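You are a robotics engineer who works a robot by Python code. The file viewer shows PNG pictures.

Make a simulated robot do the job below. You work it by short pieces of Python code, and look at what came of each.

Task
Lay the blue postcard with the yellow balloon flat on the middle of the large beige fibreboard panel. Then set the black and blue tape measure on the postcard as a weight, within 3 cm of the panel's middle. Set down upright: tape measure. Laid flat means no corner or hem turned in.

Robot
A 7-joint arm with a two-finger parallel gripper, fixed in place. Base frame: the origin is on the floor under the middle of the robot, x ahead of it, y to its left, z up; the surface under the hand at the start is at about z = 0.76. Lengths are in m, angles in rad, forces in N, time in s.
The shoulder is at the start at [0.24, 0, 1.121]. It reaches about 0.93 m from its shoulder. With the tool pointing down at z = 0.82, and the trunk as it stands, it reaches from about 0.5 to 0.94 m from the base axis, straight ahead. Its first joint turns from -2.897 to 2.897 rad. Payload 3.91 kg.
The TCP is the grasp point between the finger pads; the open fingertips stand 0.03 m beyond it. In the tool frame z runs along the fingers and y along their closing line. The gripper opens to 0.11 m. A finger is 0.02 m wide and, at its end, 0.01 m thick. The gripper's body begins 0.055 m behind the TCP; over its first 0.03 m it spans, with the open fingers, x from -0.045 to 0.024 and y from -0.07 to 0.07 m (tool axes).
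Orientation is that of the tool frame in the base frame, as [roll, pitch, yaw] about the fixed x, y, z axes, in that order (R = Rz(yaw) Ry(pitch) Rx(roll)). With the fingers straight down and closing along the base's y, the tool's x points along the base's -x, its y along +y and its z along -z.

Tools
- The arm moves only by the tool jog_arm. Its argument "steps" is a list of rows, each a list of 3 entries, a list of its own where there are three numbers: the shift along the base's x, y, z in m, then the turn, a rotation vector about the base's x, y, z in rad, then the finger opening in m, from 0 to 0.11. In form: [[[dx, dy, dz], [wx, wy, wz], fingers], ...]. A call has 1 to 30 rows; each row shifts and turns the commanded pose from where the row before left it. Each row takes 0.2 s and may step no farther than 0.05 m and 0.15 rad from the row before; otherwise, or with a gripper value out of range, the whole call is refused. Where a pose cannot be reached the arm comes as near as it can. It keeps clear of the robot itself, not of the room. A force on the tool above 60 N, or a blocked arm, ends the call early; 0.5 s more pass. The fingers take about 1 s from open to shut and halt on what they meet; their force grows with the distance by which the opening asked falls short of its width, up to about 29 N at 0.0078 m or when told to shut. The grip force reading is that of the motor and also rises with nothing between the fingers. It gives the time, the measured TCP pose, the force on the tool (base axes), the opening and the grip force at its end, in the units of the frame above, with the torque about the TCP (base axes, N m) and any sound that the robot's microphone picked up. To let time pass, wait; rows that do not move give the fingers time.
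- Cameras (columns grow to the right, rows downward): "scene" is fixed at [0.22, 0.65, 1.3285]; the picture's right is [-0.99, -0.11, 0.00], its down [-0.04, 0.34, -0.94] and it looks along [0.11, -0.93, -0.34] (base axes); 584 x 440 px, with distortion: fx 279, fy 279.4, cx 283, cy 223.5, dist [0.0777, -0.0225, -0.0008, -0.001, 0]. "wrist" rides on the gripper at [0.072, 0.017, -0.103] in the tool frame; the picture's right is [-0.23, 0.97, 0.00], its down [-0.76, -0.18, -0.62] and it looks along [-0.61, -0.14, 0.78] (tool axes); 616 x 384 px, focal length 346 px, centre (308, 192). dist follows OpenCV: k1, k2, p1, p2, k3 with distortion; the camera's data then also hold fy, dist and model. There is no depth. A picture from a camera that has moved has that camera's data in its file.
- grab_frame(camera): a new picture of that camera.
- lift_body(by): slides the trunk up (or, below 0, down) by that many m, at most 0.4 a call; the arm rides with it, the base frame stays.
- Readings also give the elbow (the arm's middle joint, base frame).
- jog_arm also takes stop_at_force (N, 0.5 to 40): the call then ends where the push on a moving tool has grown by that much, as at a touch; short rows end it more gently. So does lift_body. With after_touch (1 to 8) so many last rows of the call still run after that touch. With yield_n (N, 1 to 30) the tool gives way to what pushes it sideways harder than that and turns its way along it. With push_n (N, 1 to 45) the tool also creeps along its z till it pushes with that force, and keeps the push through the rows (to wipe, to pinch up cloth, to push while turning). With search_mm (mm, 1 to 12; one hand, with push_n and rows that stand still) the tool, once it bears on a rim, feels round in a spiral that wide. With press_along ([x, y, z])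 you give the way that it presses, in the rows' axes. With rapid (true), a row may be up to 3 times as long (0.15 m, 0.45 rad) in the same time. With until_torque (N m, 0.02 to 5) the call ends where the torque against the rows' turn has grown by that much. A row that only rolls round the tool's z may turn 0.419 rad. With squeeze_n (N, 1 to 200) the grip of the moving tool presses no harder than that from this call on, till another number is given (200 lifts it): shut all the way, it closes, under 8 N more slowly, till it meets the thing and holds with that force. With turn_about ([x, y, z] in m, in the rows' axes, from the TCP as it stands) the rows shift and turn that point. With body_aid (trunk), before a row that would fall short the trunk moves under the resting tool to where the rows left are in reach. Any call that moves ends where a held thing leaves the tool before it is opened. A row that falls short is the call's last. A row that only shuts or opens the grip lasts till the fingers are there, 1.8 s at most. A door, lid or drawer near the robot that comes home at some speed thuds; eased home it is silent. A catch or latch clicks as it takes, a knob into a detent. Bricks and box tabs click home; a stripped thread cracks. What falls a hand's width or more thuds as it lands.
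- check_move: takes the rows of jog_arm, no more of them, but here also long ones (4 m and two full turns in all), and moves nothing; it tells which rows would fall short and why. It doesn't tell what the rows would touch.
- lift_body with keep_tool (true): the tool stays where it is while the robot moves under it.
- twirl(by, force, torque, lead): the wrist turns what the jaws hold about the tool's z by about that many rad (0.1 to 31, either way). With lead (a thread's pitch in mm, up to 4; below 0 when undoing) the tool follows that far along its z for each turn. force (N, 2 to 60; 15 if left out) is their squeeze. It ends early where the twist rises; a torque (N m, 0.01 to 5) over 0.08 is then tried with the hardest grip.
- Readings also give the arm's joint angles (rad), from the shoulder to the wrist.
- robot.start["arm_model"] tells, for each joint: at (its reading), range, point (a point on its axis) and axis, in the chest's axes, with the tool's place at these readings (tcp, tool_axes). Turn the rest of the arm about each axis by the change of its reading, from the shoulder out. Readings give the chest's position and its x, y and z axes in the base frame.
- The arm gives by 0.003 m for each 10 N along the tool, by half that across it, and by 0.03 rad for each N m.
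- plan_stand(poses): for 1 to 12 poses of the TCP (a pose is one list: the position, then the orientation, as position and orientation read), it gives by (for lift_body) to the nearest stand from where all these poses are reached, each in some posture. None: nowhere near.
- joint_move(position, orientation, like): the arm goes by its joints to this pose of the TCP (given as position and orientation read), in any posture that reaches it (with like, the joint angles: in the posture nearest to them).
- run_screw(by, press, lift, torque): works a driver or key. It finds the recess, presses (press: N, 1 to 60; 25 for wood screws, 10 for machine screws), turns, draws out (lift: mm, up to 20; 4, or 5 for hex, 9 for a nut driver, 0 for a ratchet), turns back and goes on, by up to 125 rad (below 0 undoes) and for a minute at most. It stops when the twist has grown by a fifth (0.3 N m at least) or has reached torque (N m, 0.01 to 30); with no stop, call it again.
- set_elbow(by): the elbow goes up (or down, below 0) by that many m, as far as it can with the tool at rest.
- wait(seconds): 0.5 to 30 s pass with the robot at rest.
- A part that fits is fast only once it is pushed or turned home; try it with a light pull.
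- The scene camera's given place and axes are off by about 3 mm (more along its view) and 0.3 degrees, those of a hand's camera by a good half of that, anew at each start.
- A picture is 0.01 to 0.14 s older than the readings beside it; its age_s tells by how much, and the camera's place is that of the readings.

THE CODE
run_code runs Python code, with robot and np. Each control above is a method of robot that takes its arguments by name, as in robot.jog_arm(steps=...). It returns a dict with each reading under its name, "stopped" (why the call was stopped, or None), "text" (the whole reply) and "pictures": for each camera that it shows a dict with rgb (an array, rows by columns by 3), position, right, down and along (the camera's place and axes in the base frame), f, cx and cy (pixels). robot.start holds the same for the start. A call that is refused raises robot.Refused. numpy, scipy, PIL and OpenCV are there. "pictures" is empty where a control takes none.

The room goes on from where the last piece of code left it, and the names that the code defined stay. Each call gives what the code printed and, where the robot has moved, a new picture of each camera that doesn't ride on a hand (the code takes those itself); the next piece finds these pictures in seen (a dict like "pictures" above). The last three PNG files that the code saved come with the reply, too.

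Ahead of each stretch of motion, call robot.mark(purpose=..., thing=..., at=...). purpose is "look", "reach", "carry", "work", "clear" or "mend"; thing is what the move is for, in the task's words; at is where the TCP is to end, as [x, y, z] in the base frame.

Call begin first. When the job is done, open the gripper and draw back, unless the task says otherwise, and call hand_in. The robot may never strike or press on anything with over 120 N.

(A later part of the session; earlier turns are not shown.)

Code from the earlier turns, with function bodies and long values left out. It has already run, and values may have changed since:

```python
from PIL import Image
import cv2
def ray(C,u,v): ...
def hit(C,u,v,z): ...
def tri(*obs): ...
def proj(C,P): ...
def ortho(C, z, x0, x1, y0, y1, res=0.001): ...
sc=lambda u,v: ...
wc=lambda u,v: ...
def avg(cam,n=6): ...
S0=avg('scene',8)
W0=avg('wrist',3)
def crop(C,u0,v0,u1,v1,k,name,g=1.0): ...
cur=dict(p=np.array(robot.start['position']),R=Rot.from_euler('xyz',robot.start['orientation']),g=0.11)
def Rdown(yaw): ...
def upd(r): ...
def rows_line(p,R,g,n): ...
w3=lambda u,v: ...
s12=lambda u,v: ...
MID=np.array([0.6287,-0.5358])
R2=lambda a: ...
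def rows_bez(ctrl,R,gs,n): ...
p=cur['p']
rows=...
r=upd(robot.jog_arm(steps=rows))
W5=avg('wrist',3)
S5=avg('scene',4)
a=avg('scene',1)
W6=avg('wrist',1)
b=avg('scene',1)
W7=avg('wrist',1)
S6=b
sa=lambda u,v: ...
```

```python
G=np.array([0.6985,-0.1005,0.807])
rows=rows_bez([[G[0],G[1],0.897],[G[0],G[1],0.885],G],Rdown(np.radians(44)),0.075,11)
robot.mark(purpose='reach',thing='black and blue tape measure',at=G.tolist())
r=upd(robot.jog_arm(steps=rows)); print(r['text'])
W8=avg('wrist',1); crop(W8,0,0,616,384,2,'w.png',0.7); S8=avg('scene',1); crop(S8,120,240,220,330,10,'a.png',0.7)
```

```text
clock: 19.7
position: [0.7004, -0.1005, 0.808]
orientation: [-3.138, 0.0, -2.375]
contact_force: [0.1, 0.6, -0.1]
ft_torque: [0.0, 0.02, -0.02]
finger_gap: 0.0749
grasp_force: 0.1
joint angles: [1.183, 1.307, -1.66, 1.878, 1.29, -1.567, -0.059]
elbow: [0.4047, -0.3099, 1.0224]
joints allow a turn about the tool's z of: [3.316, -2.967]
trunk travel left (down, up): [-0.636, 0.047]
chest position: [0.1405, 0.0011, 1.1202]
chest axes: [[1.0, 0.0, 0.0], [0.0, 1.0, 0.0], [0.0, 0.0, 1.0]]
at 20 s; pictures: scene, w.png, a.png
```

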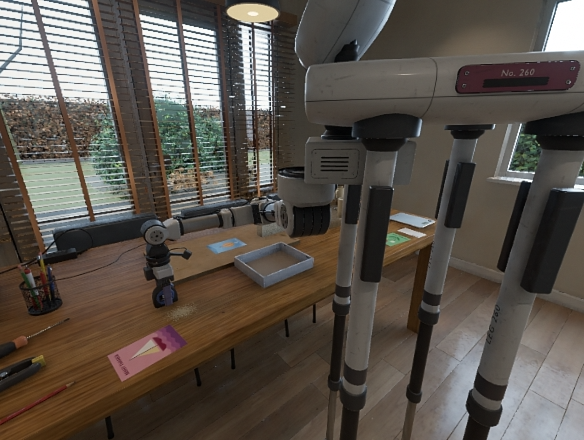

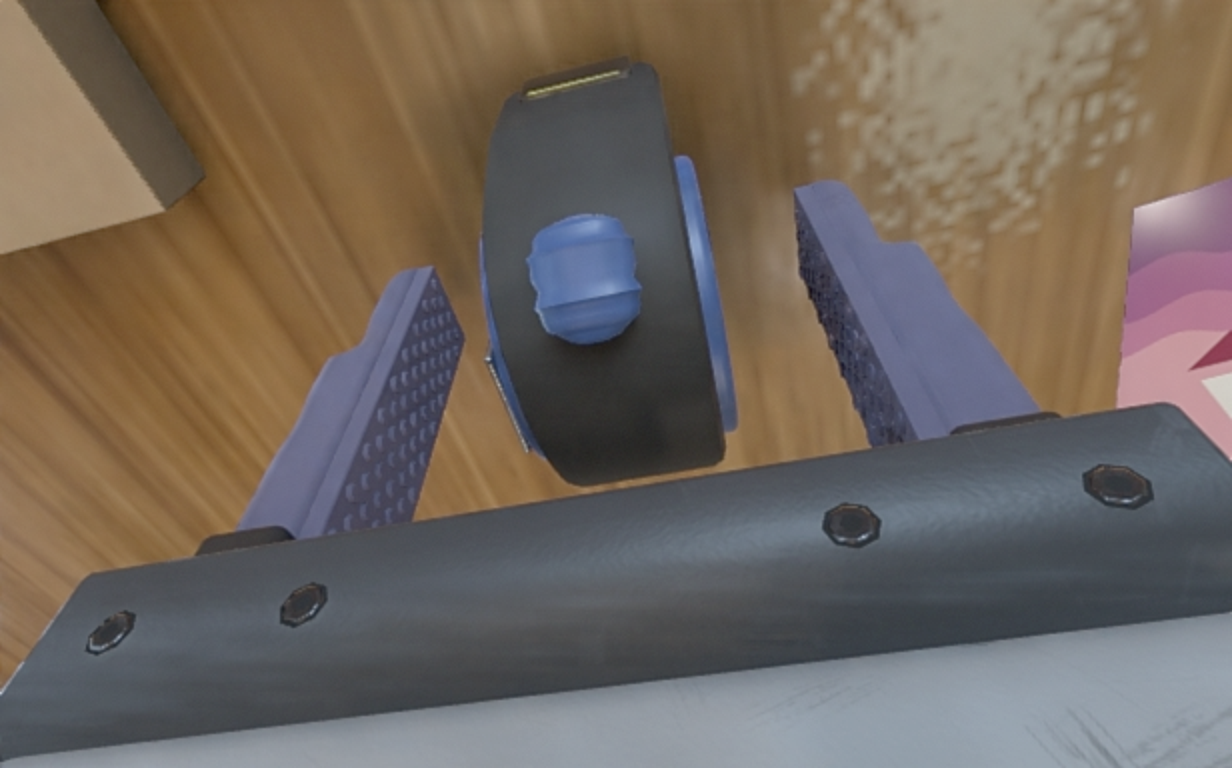

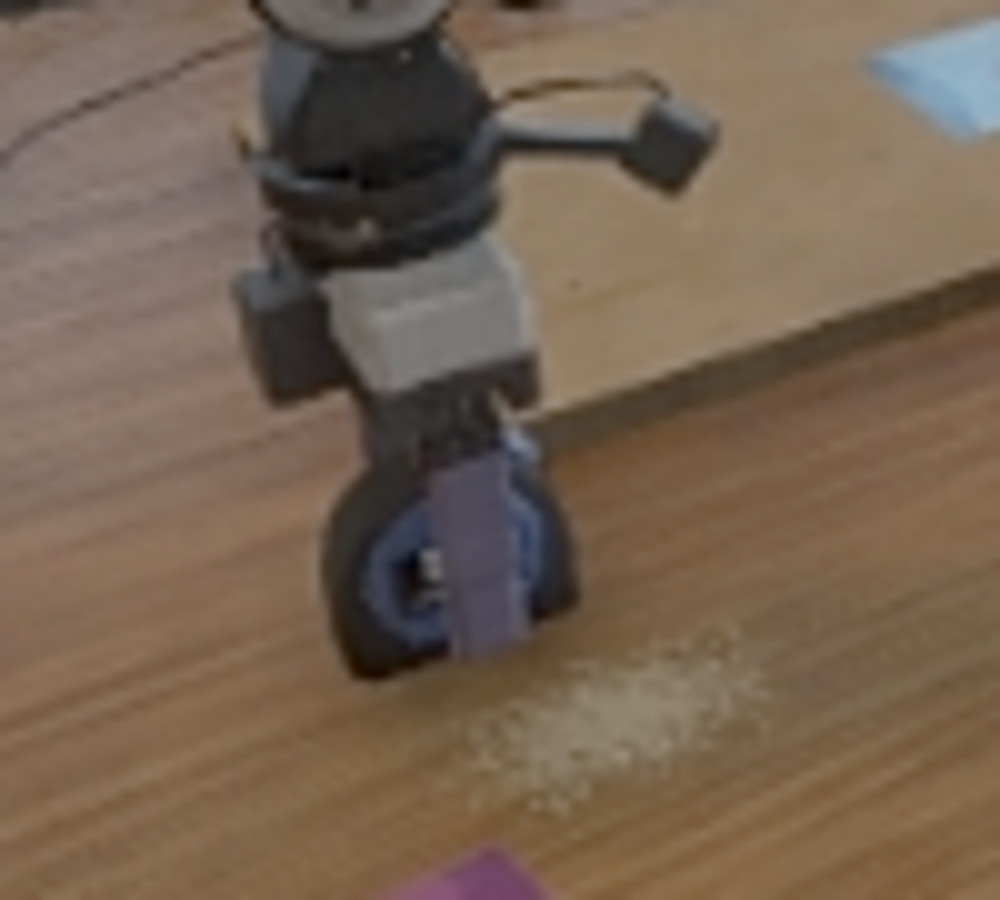

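```python
r=upd(robot.jog_arm(steps=[[[0,0,0],[0,0,0],0.0]],squeeze_n=22)); print(r['text'])
W9=avg('wrist',1); crop(W9,0,0,616,384,2,'w.png',0.7)
w2=lambda u,v:((u+.5)/2-.5,(v+.5)/2-.5)
top=tri((W0,*wc(1090,324)),(W7,*w3(768,498)),(W8,*w2(166,210))); print(top)
print(tri((W7,*w3(777,470)),(W8,*w2(205,178)),(S0,*sc(271,820))))
for z in (0.753,0.757,0.76): print(hit(W8,*w2(205,178),z))
```

```text
clock: 21.5
position: [0.7003, -0.1005, 0.8078]
orientation: [-3.14, 0.0, -2.373]
contact_force: [-1.0, -1.2, 0.1]
mean force: [0.08, 0.1, 0.16]
ft_torque: [-0.03, -0.06, -0.05]
finger_gap: 0.0317
grasp_force: 19.9
joint angles: [1.183, 1.307, -1.66, 1.878, 1.288, -1.567, -0.061]
elbow: [0.4067, -0.3092, 1.0232]
joints allow a turn about the tool's z of: [3.316, -2.967]
trunk travel left (down, up): [-0.636, 0.047]
chest position: [0.1405, 0.0011, 1.1202]
chest axes: [[1.0, 0.0, 0.0], [0.0, 1.0, 0.0], [0.0, 0.0, 1.0]]
(array([ 0.7326, -0.1875,  0.7807]), [np.float64(0.0004985365840988763), np.float64(0.0006697933416576338), np.float64(0.000859637017223289)])
(array([ 0.7349, -0.1866,  0.7622]), [np.float64(0.001079431041136963), np.float64(0.0015147337075426643), np.float64(0.0008000311324524674)])
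[ 0.7411 -0.1912  0.753 ]
[ 0.7384 -0.1899  0.757 ]
[ 0.7364 -0.1889  0.76  ]
at 22 s; pictures: scene, w.png
```

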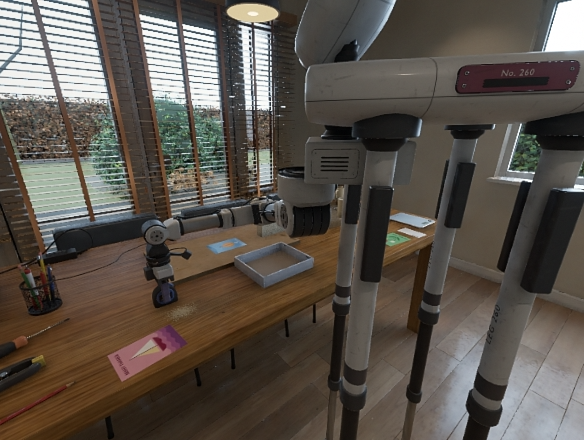

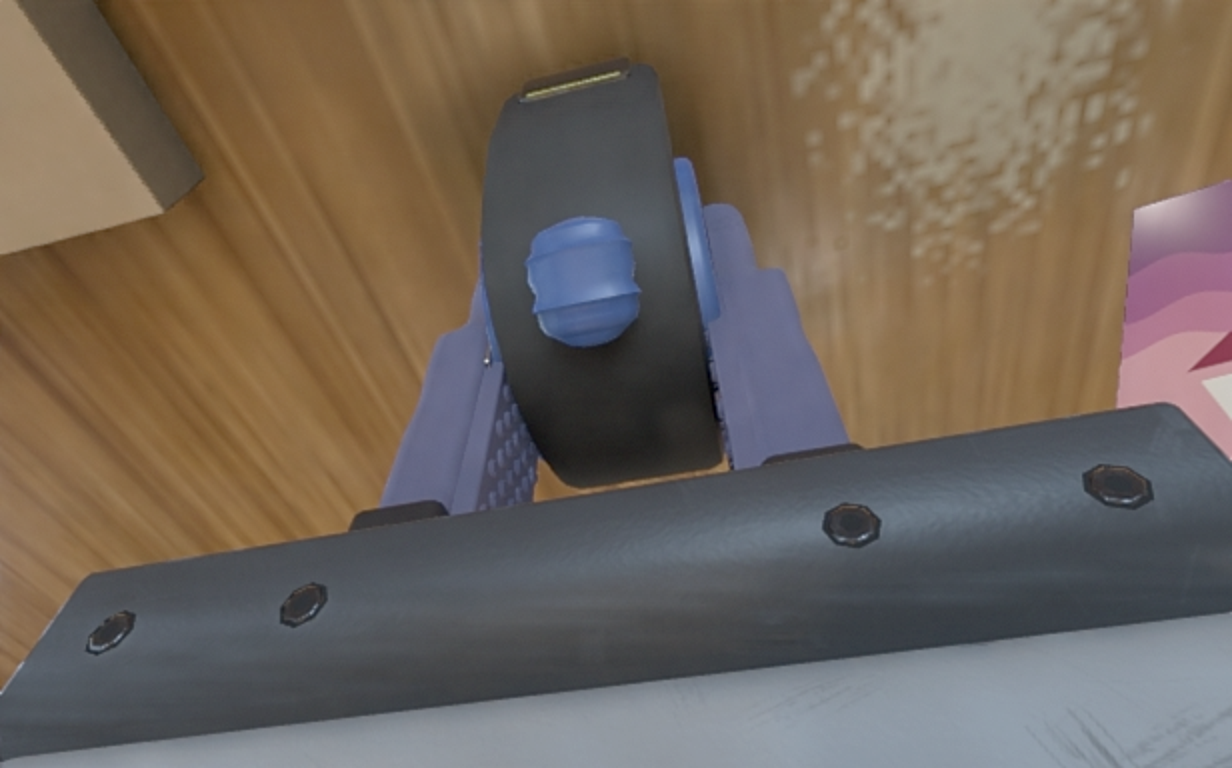

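```python
p=cur['p']; E=np.array([MID[0],MID[1],0.841])
rows=rows_bez([p+[0,0,0.06],p+[0,0,0.13],E+[0,0,0.10],E+[0,0,0.04],E],Rdown(np.radians(45.5)),0.0,20)
print(robot.check_move(steps=rows)['text'])
robot.mark(purpose='carry',thing='black and blue tape measure',at=[float(MID[0]),float(MID[1]),0.827])
r=upd(robot.jog_arm(steps=rows)); print(r['text'])
W10=avg('wrist',1); crop(W10,0,0,616,384,2,'w.png',0.8)
S10=avg('scene',1); Image.fromarray(ortho(S10,0.774,0.2,1.05,-1.0,-0.1,0.001)).save('o.png')
Image.fromarray(ortho(W10,0.78,0.48,0.78,-0.70,-0.38,0.0004)).save('ow.png')
```

```text
every row is in reach
clock: 25.9
position: [0.6269, -0.5376, 0.8406]
orientation: [-3.139, 0.003, -2.345]
contact_force: [0.6, 0.3, -3.0]
ft_torque: [-0.01, 0.02, -0.02]
finger_gap: 0.0317
grasp_force: 19.8
joint angles: [1.447, 1.412, -1.513, 0.995, 1.407, -1.529, -1.248]
elbow: [0.3189, -0.3488, 1.0649]
joints allow a turn about the tool's z of: [4.363, -1.745]
trunk travel left (down, up): [-0.636, 0.047]
chest position: [0.1407, 0.0009, 1.12]
chest axes: [[1.0, 0.0, -0.0002], [0.0, 1.0, 0.0002], [0.0002, -0.0002, 1.0]]
at 26 s; pictures: scene, w.png, o.png, ow.png
```

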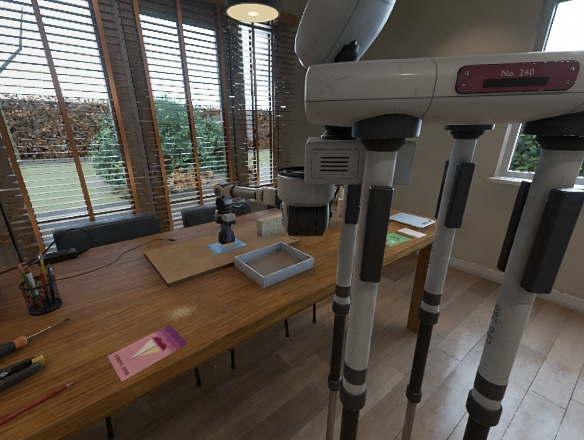

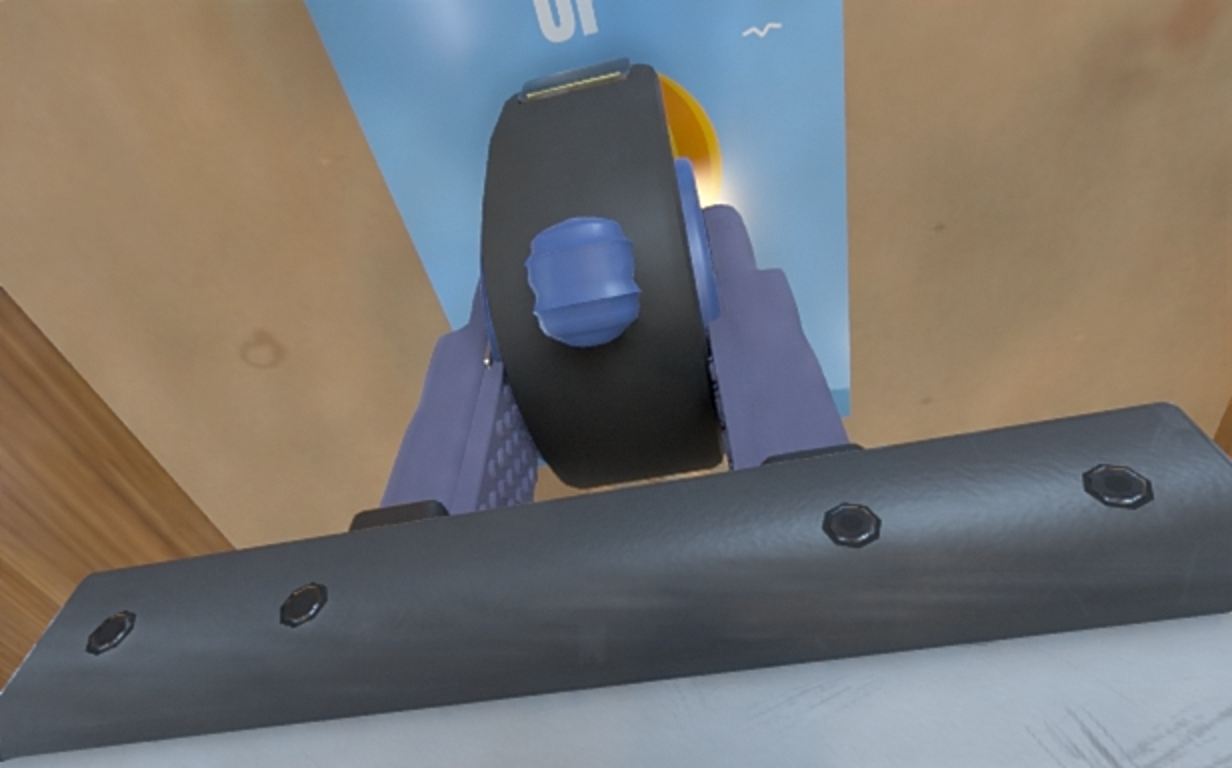

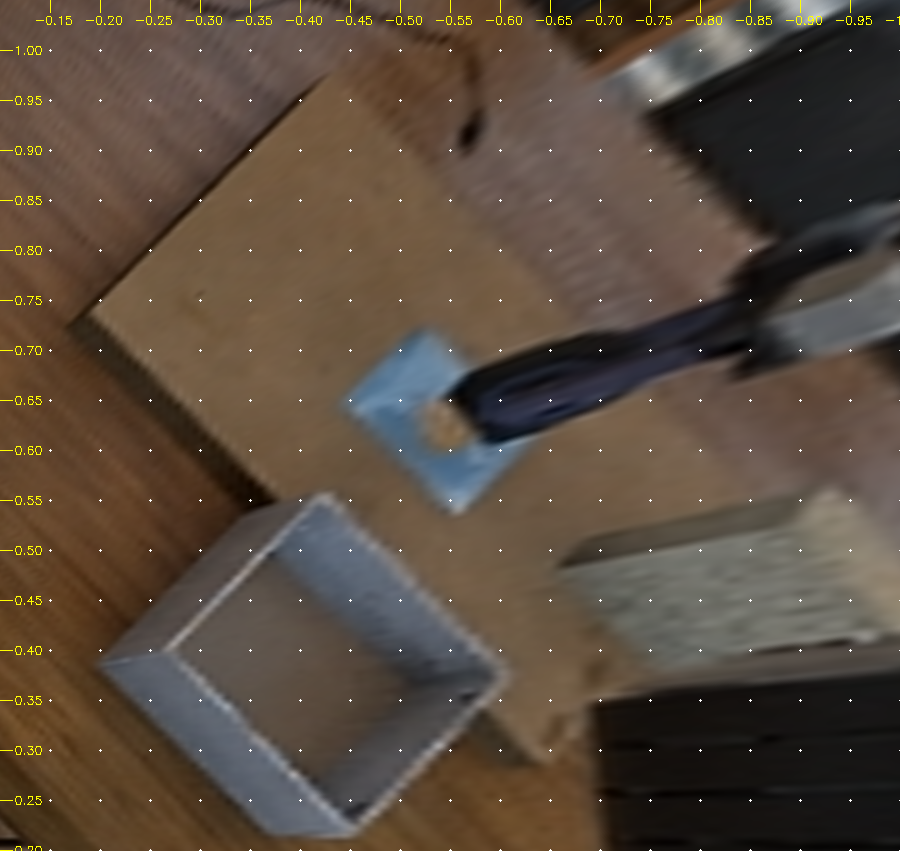

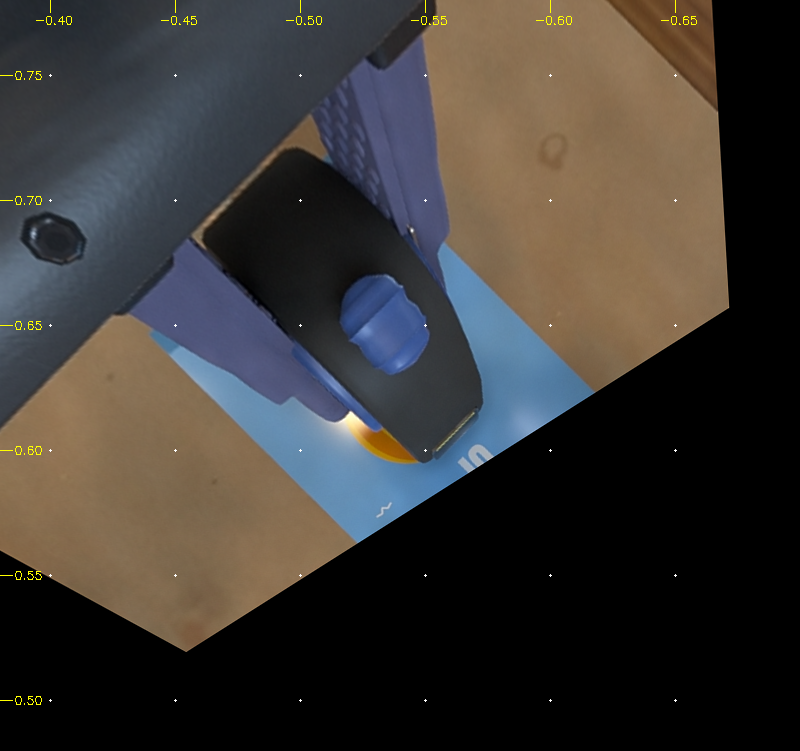

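```python
rows=[[[0.001,0.001,-0.004],[0,0,0],0.0]]*2+[[[0,0,-0.0015],[0,0,0],0.0]]*10
r=upd(robot.jog_arm(steps=rows,stop_at_force=3.5)); print(r['text'])
W11=avg('wrist',1); crop(W11,0,0,616,384,2,'w.png',0.8)
S11=avg('scene',1); crop(S11,195,205,265,265,14,'a.png',0.7)
```

```text
clock: 28.1
position: [0.6295, -0.5335, 0.8265]
orientation: [-3.139, 0.001, -2.345]
contact_force: [0.7, 0.6, -1.4]
ft_torque: [-0.01, -0.02, -0.04]
finger_gap: 0.0317
grasp_force: 19.7
joint angles: [1.442, 1.391, -1.517, 0.991, 1.391, -1.515, -1.244]
elbow: [0.3234, -0.3459, 1.0591]
joints allow a turn about the tool's z of: [4.363, -1.745]
trunk travel left (down, up): [-0.635, 0.047]
chest position: [0.1406, 0.001, 1.12]
chest axes: [[1.0, 0.0, -0.0002], [0.0, 1.0, 0.0001], [0.0002, -0.0001, 1.0]]
stopped in row 9: the force on the tool changed by as much as was asked; the commanded pose now lies on the row's line, as far along as the tool got
at 28 s; pictures: scene, w.png, a.png
```

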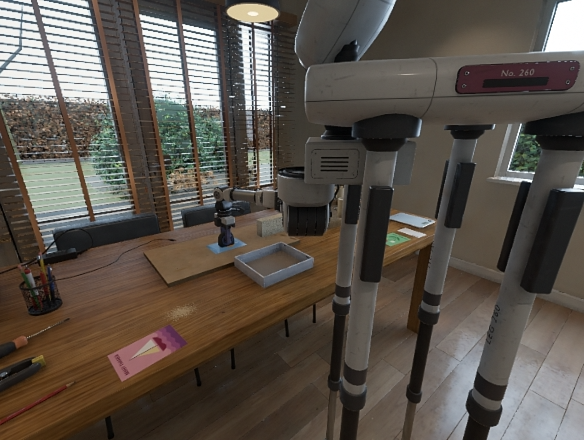

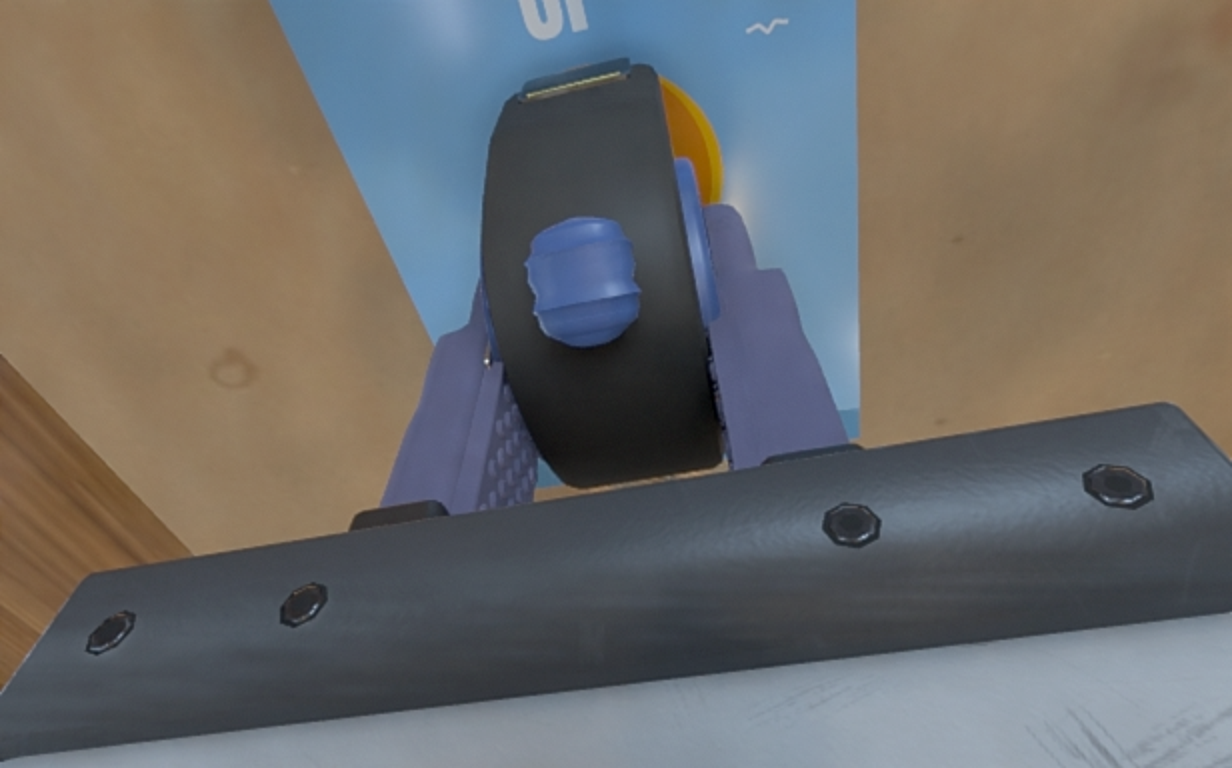

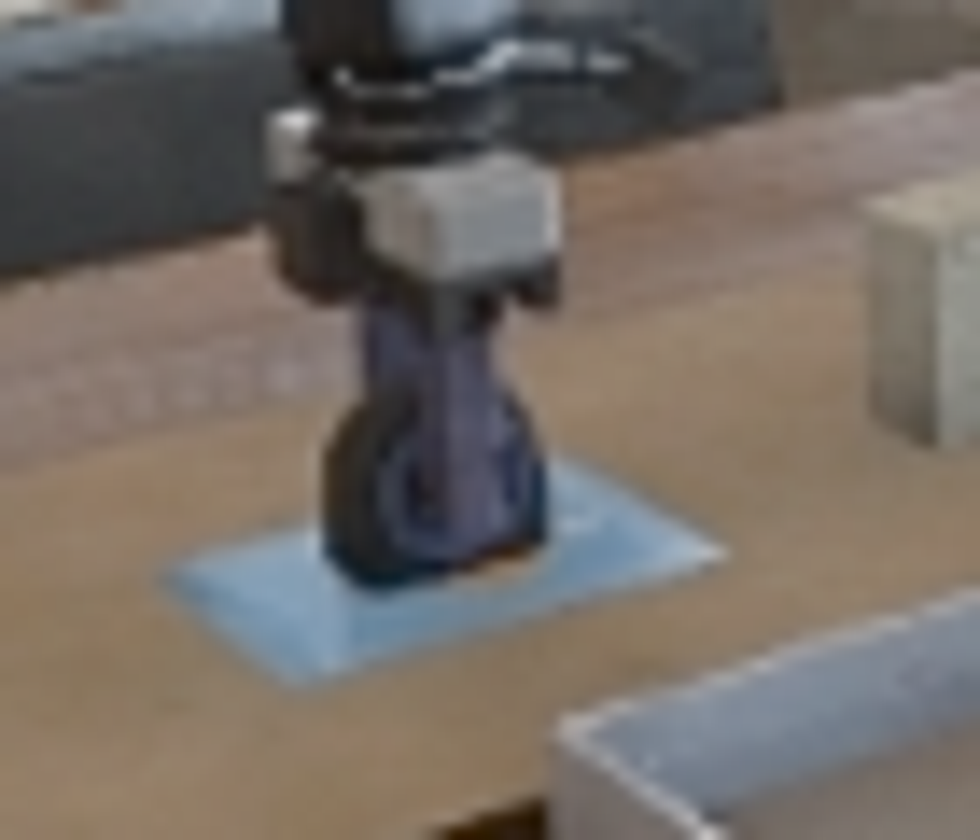

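```python
E=cur['p']+[0,0,0.15]
robot.mark(purpose='clear',thing='black and blue tape measure',at=E.tolist())
r=upd(robot.jog_arm(steps=[[[0,0,0],[0,0,0],0.08]]+rows_line(E,cur['R'],0.08,8))); print(r['text'])
W12=avg('wrist',1); S12=avg('scene',3); W13=avg('wrist',1)
crop(W13,0,0,616,384,2,'w.png',0.8); crop(S12,130,170,350,330,6,'a.png',0.8)
im=ortho(W13,0.779,0.40,0.90,-0.85,-0.25,0.0005)
cv2.drawMarker(im,(int((-0.25-MID[1])/0.0005),int((0.90-MID[0])/0.0005)),(255,0,0)); cv2.circle(im,(int((-0.25-MID[1])/0.0005),int((0.90-MID[0])/0.0005)),60,(255,0,0))
Image.fromarray(im).save('ow.png')
```

```text
clock: 31.0
position: [0.6296, -0.5351, 0.9779]
orientation: [-3.139, 0.003, -2.345]
contact_force: [-0.4, 0.4, 0.0]
ft_torque: [-0.01, 0.04, 0.0]
finger_gap: 0.08
grasp_force: 0.1
joint angles: [1.44, 1.583, -1.398, 1.007, 1.489, -1.723, -1.234]
elbow: [0.3192, -0.353, 1.1307]
joints allow a turn about the tool's z of: [4.189, -1.745]
trunk travel left (down, up): [-0.635, 0.047]
chest position: [0.1405, 0.0011, 1.1202]
chest axes: [[1.0, 0.0, 0.0], [0.0, 1.0, 0.0], [0.0, 0.0, 1.0]]
at 31 s; pictures: scene, w.png, a.png, ow.png
```

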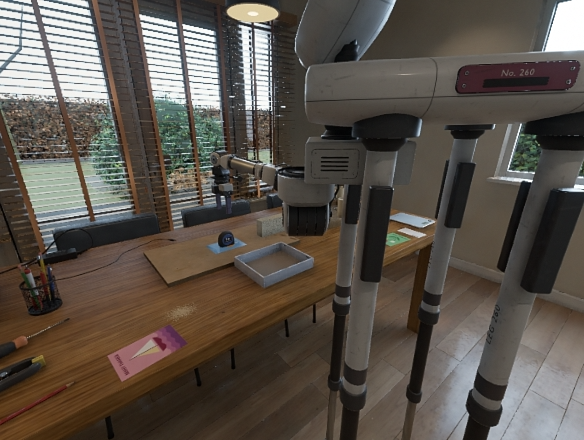

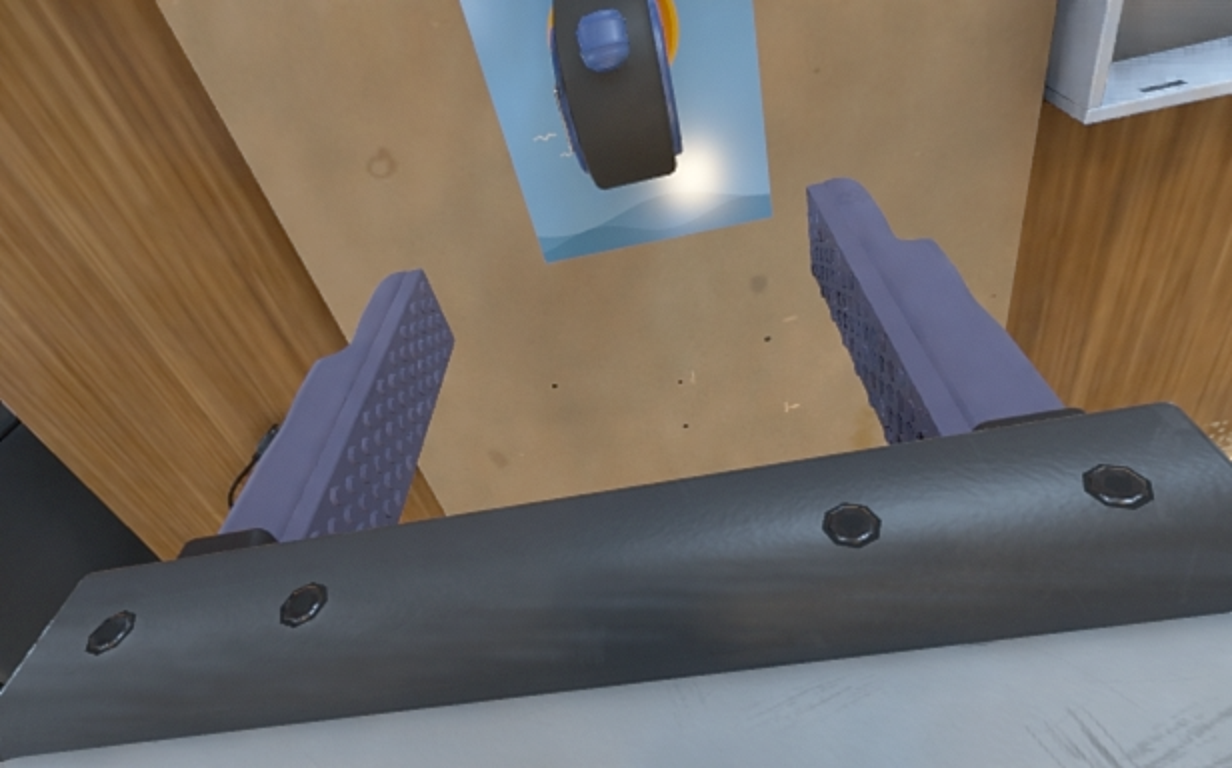

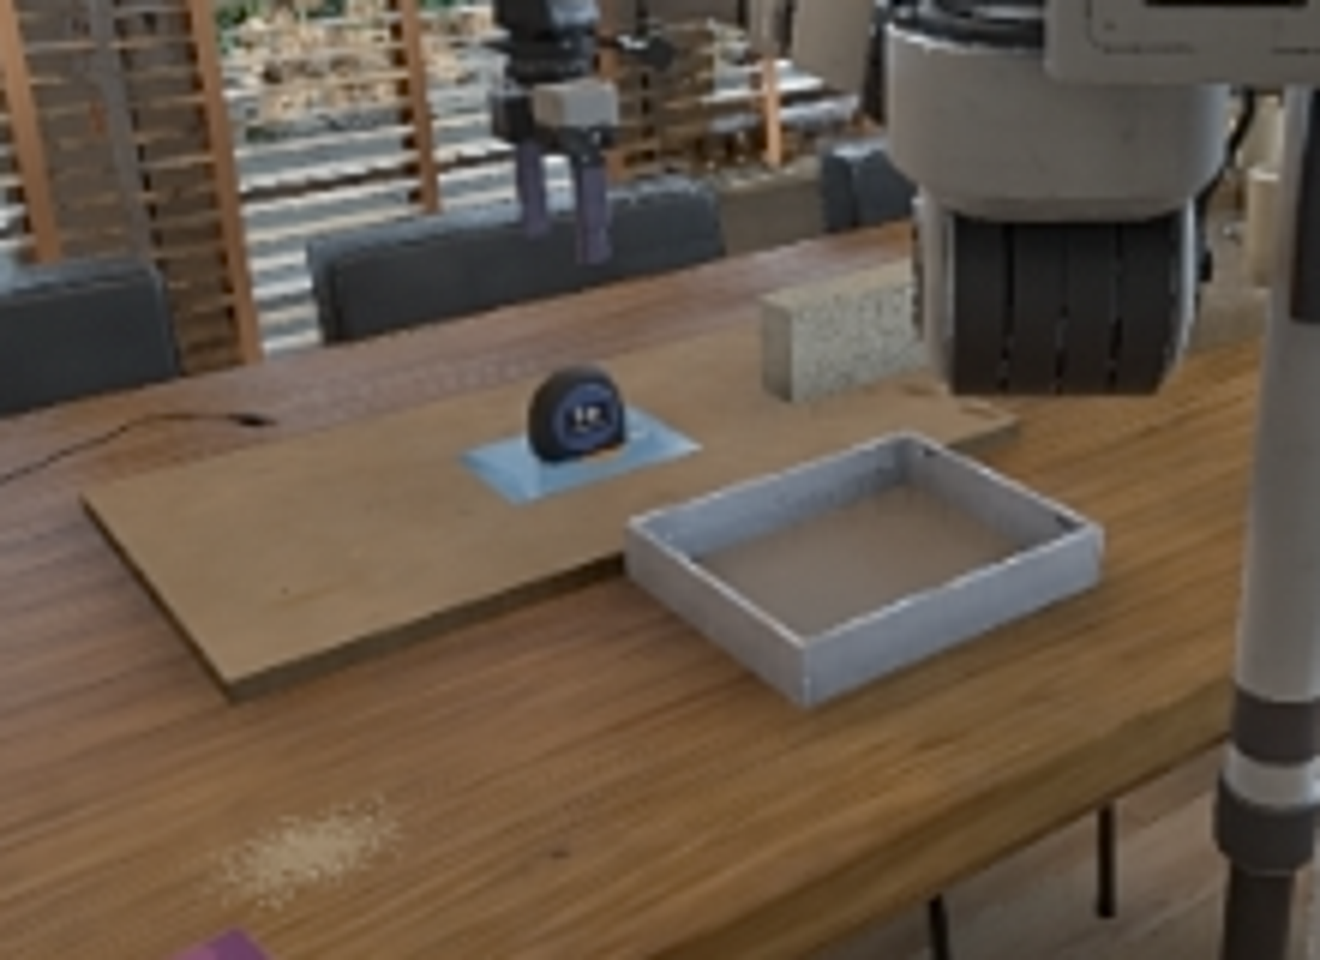

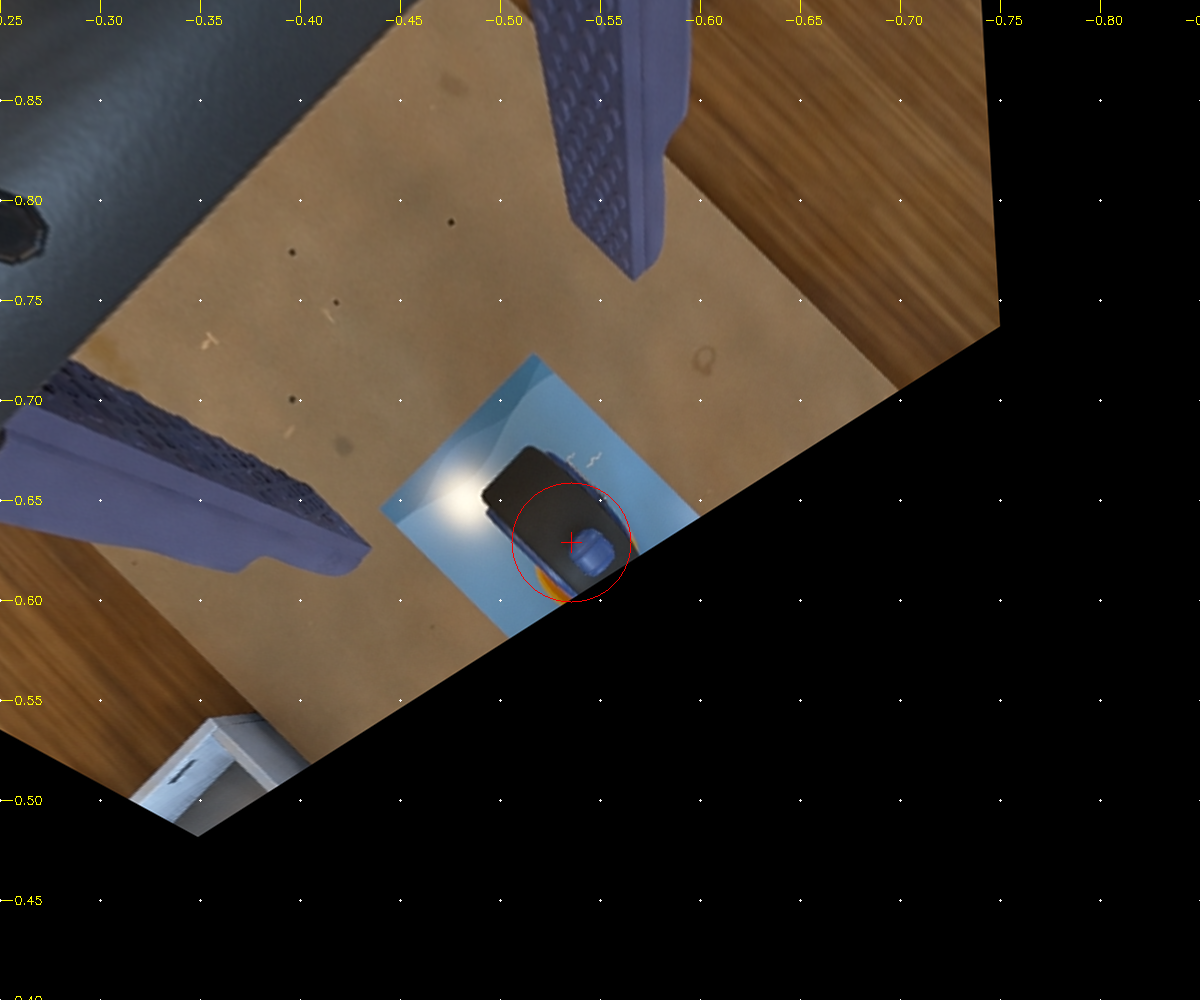

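```python
robot.wait(seconds=1.0)
S14=avg('scene',3); W14=avg('wrist',1)
s6=lambda u,v:((u+.5)/6-.5+130,(v+.5)/6-.5+170)
k=np.array([hit(S14,*s6(*q),0.776) for q in [(455,458),(520,505),(704,447),(637,404)]]); print('card centre off',k.mean(0)[:2]-MID)
b=hit(W14,*w2(603,40),0.8204+0.0187); print('tape centre off',b[:2]+0.024*np.array([np.cos(.794),np.sin(.794)])-MID)
print('change',np.abs(S14['rgb'][225:260,200:255].astype(int)-S12['rgb'][225:260,200:255]).mean())
crop(W14,0,0,616,384,2,'w.png',0.8)
Image.fromarray(np.clip(np.abs(S14['rgb'].astype(int)-S0['rgb'])*4,0,255).astype('u1')).resize((1168,880)).save('d.png')
```

```text
card centre off [-0.0017  0.0016]
tape centre off [0.0004 0.0013]
change 0.4999134199134199
at 32 s; pictures: scene, w.png, d.png
```

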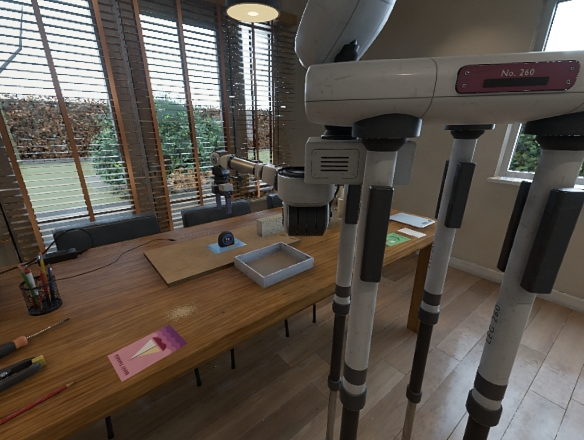

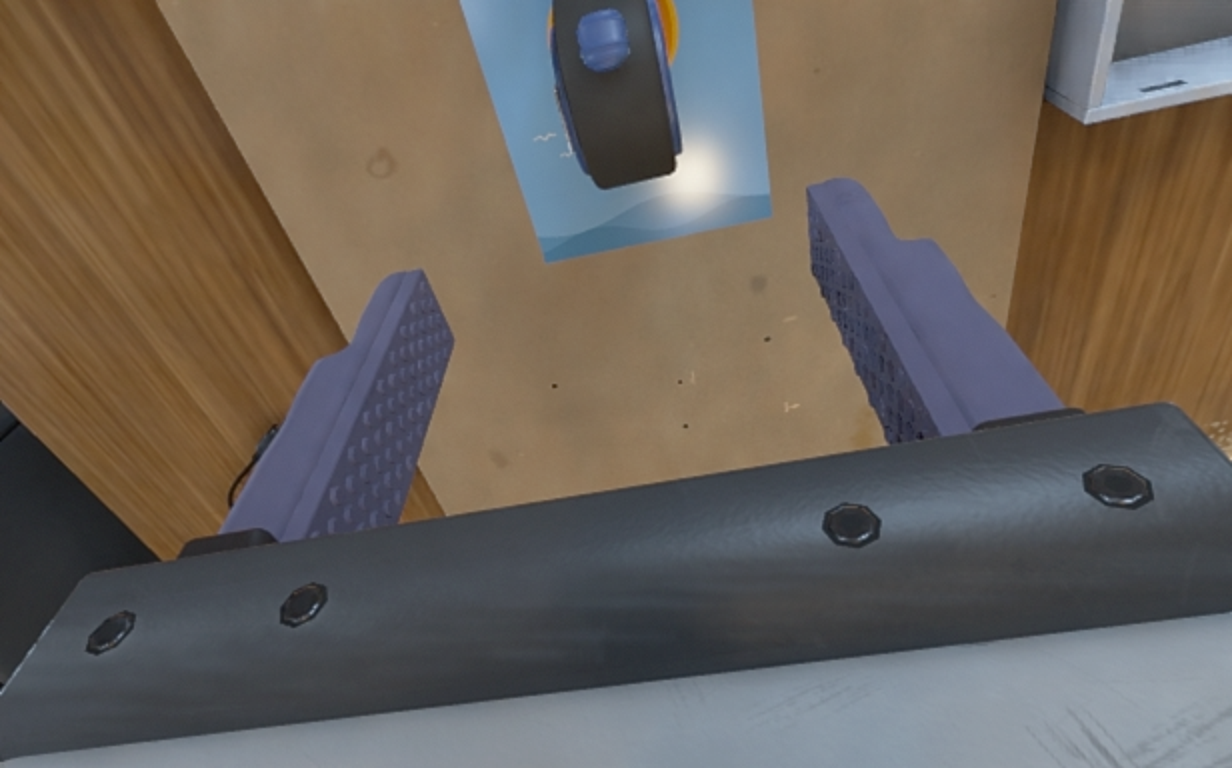

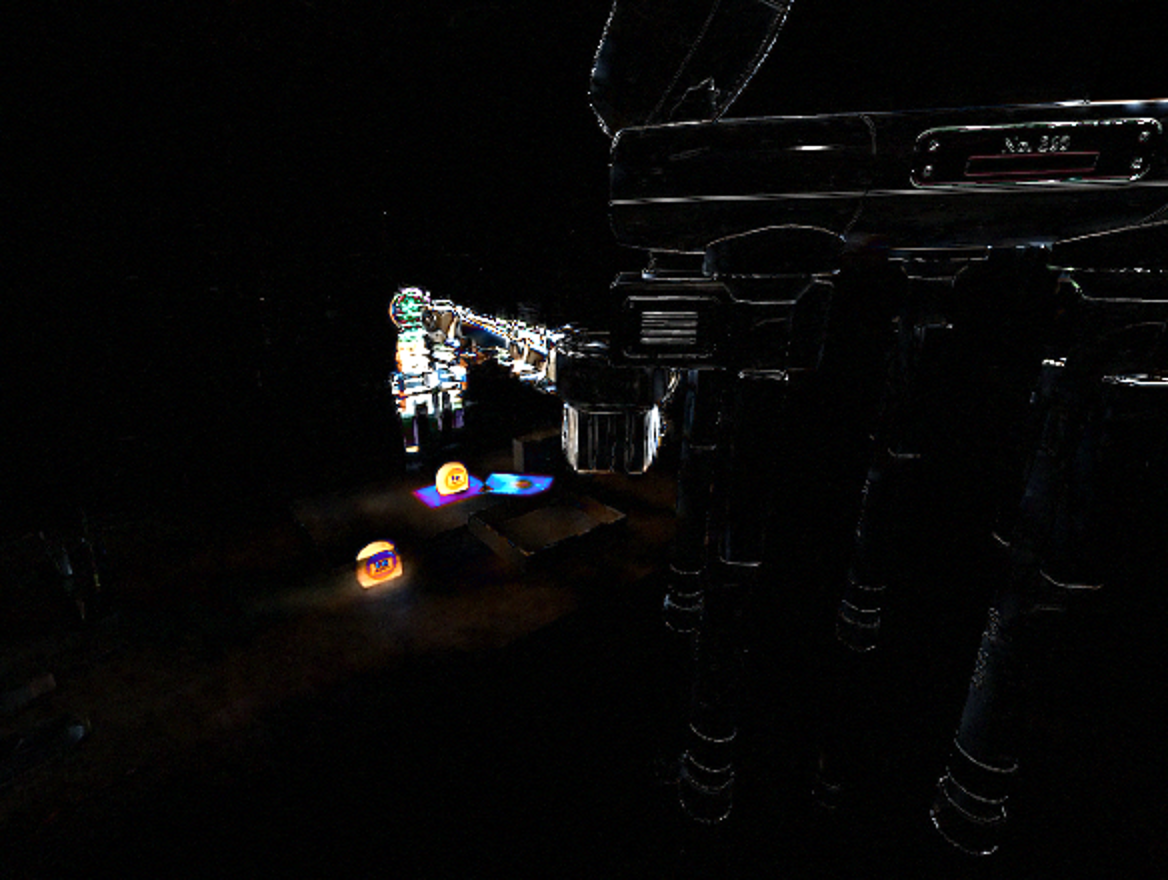

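Request:
hand_in()

```text
Handed in.
```

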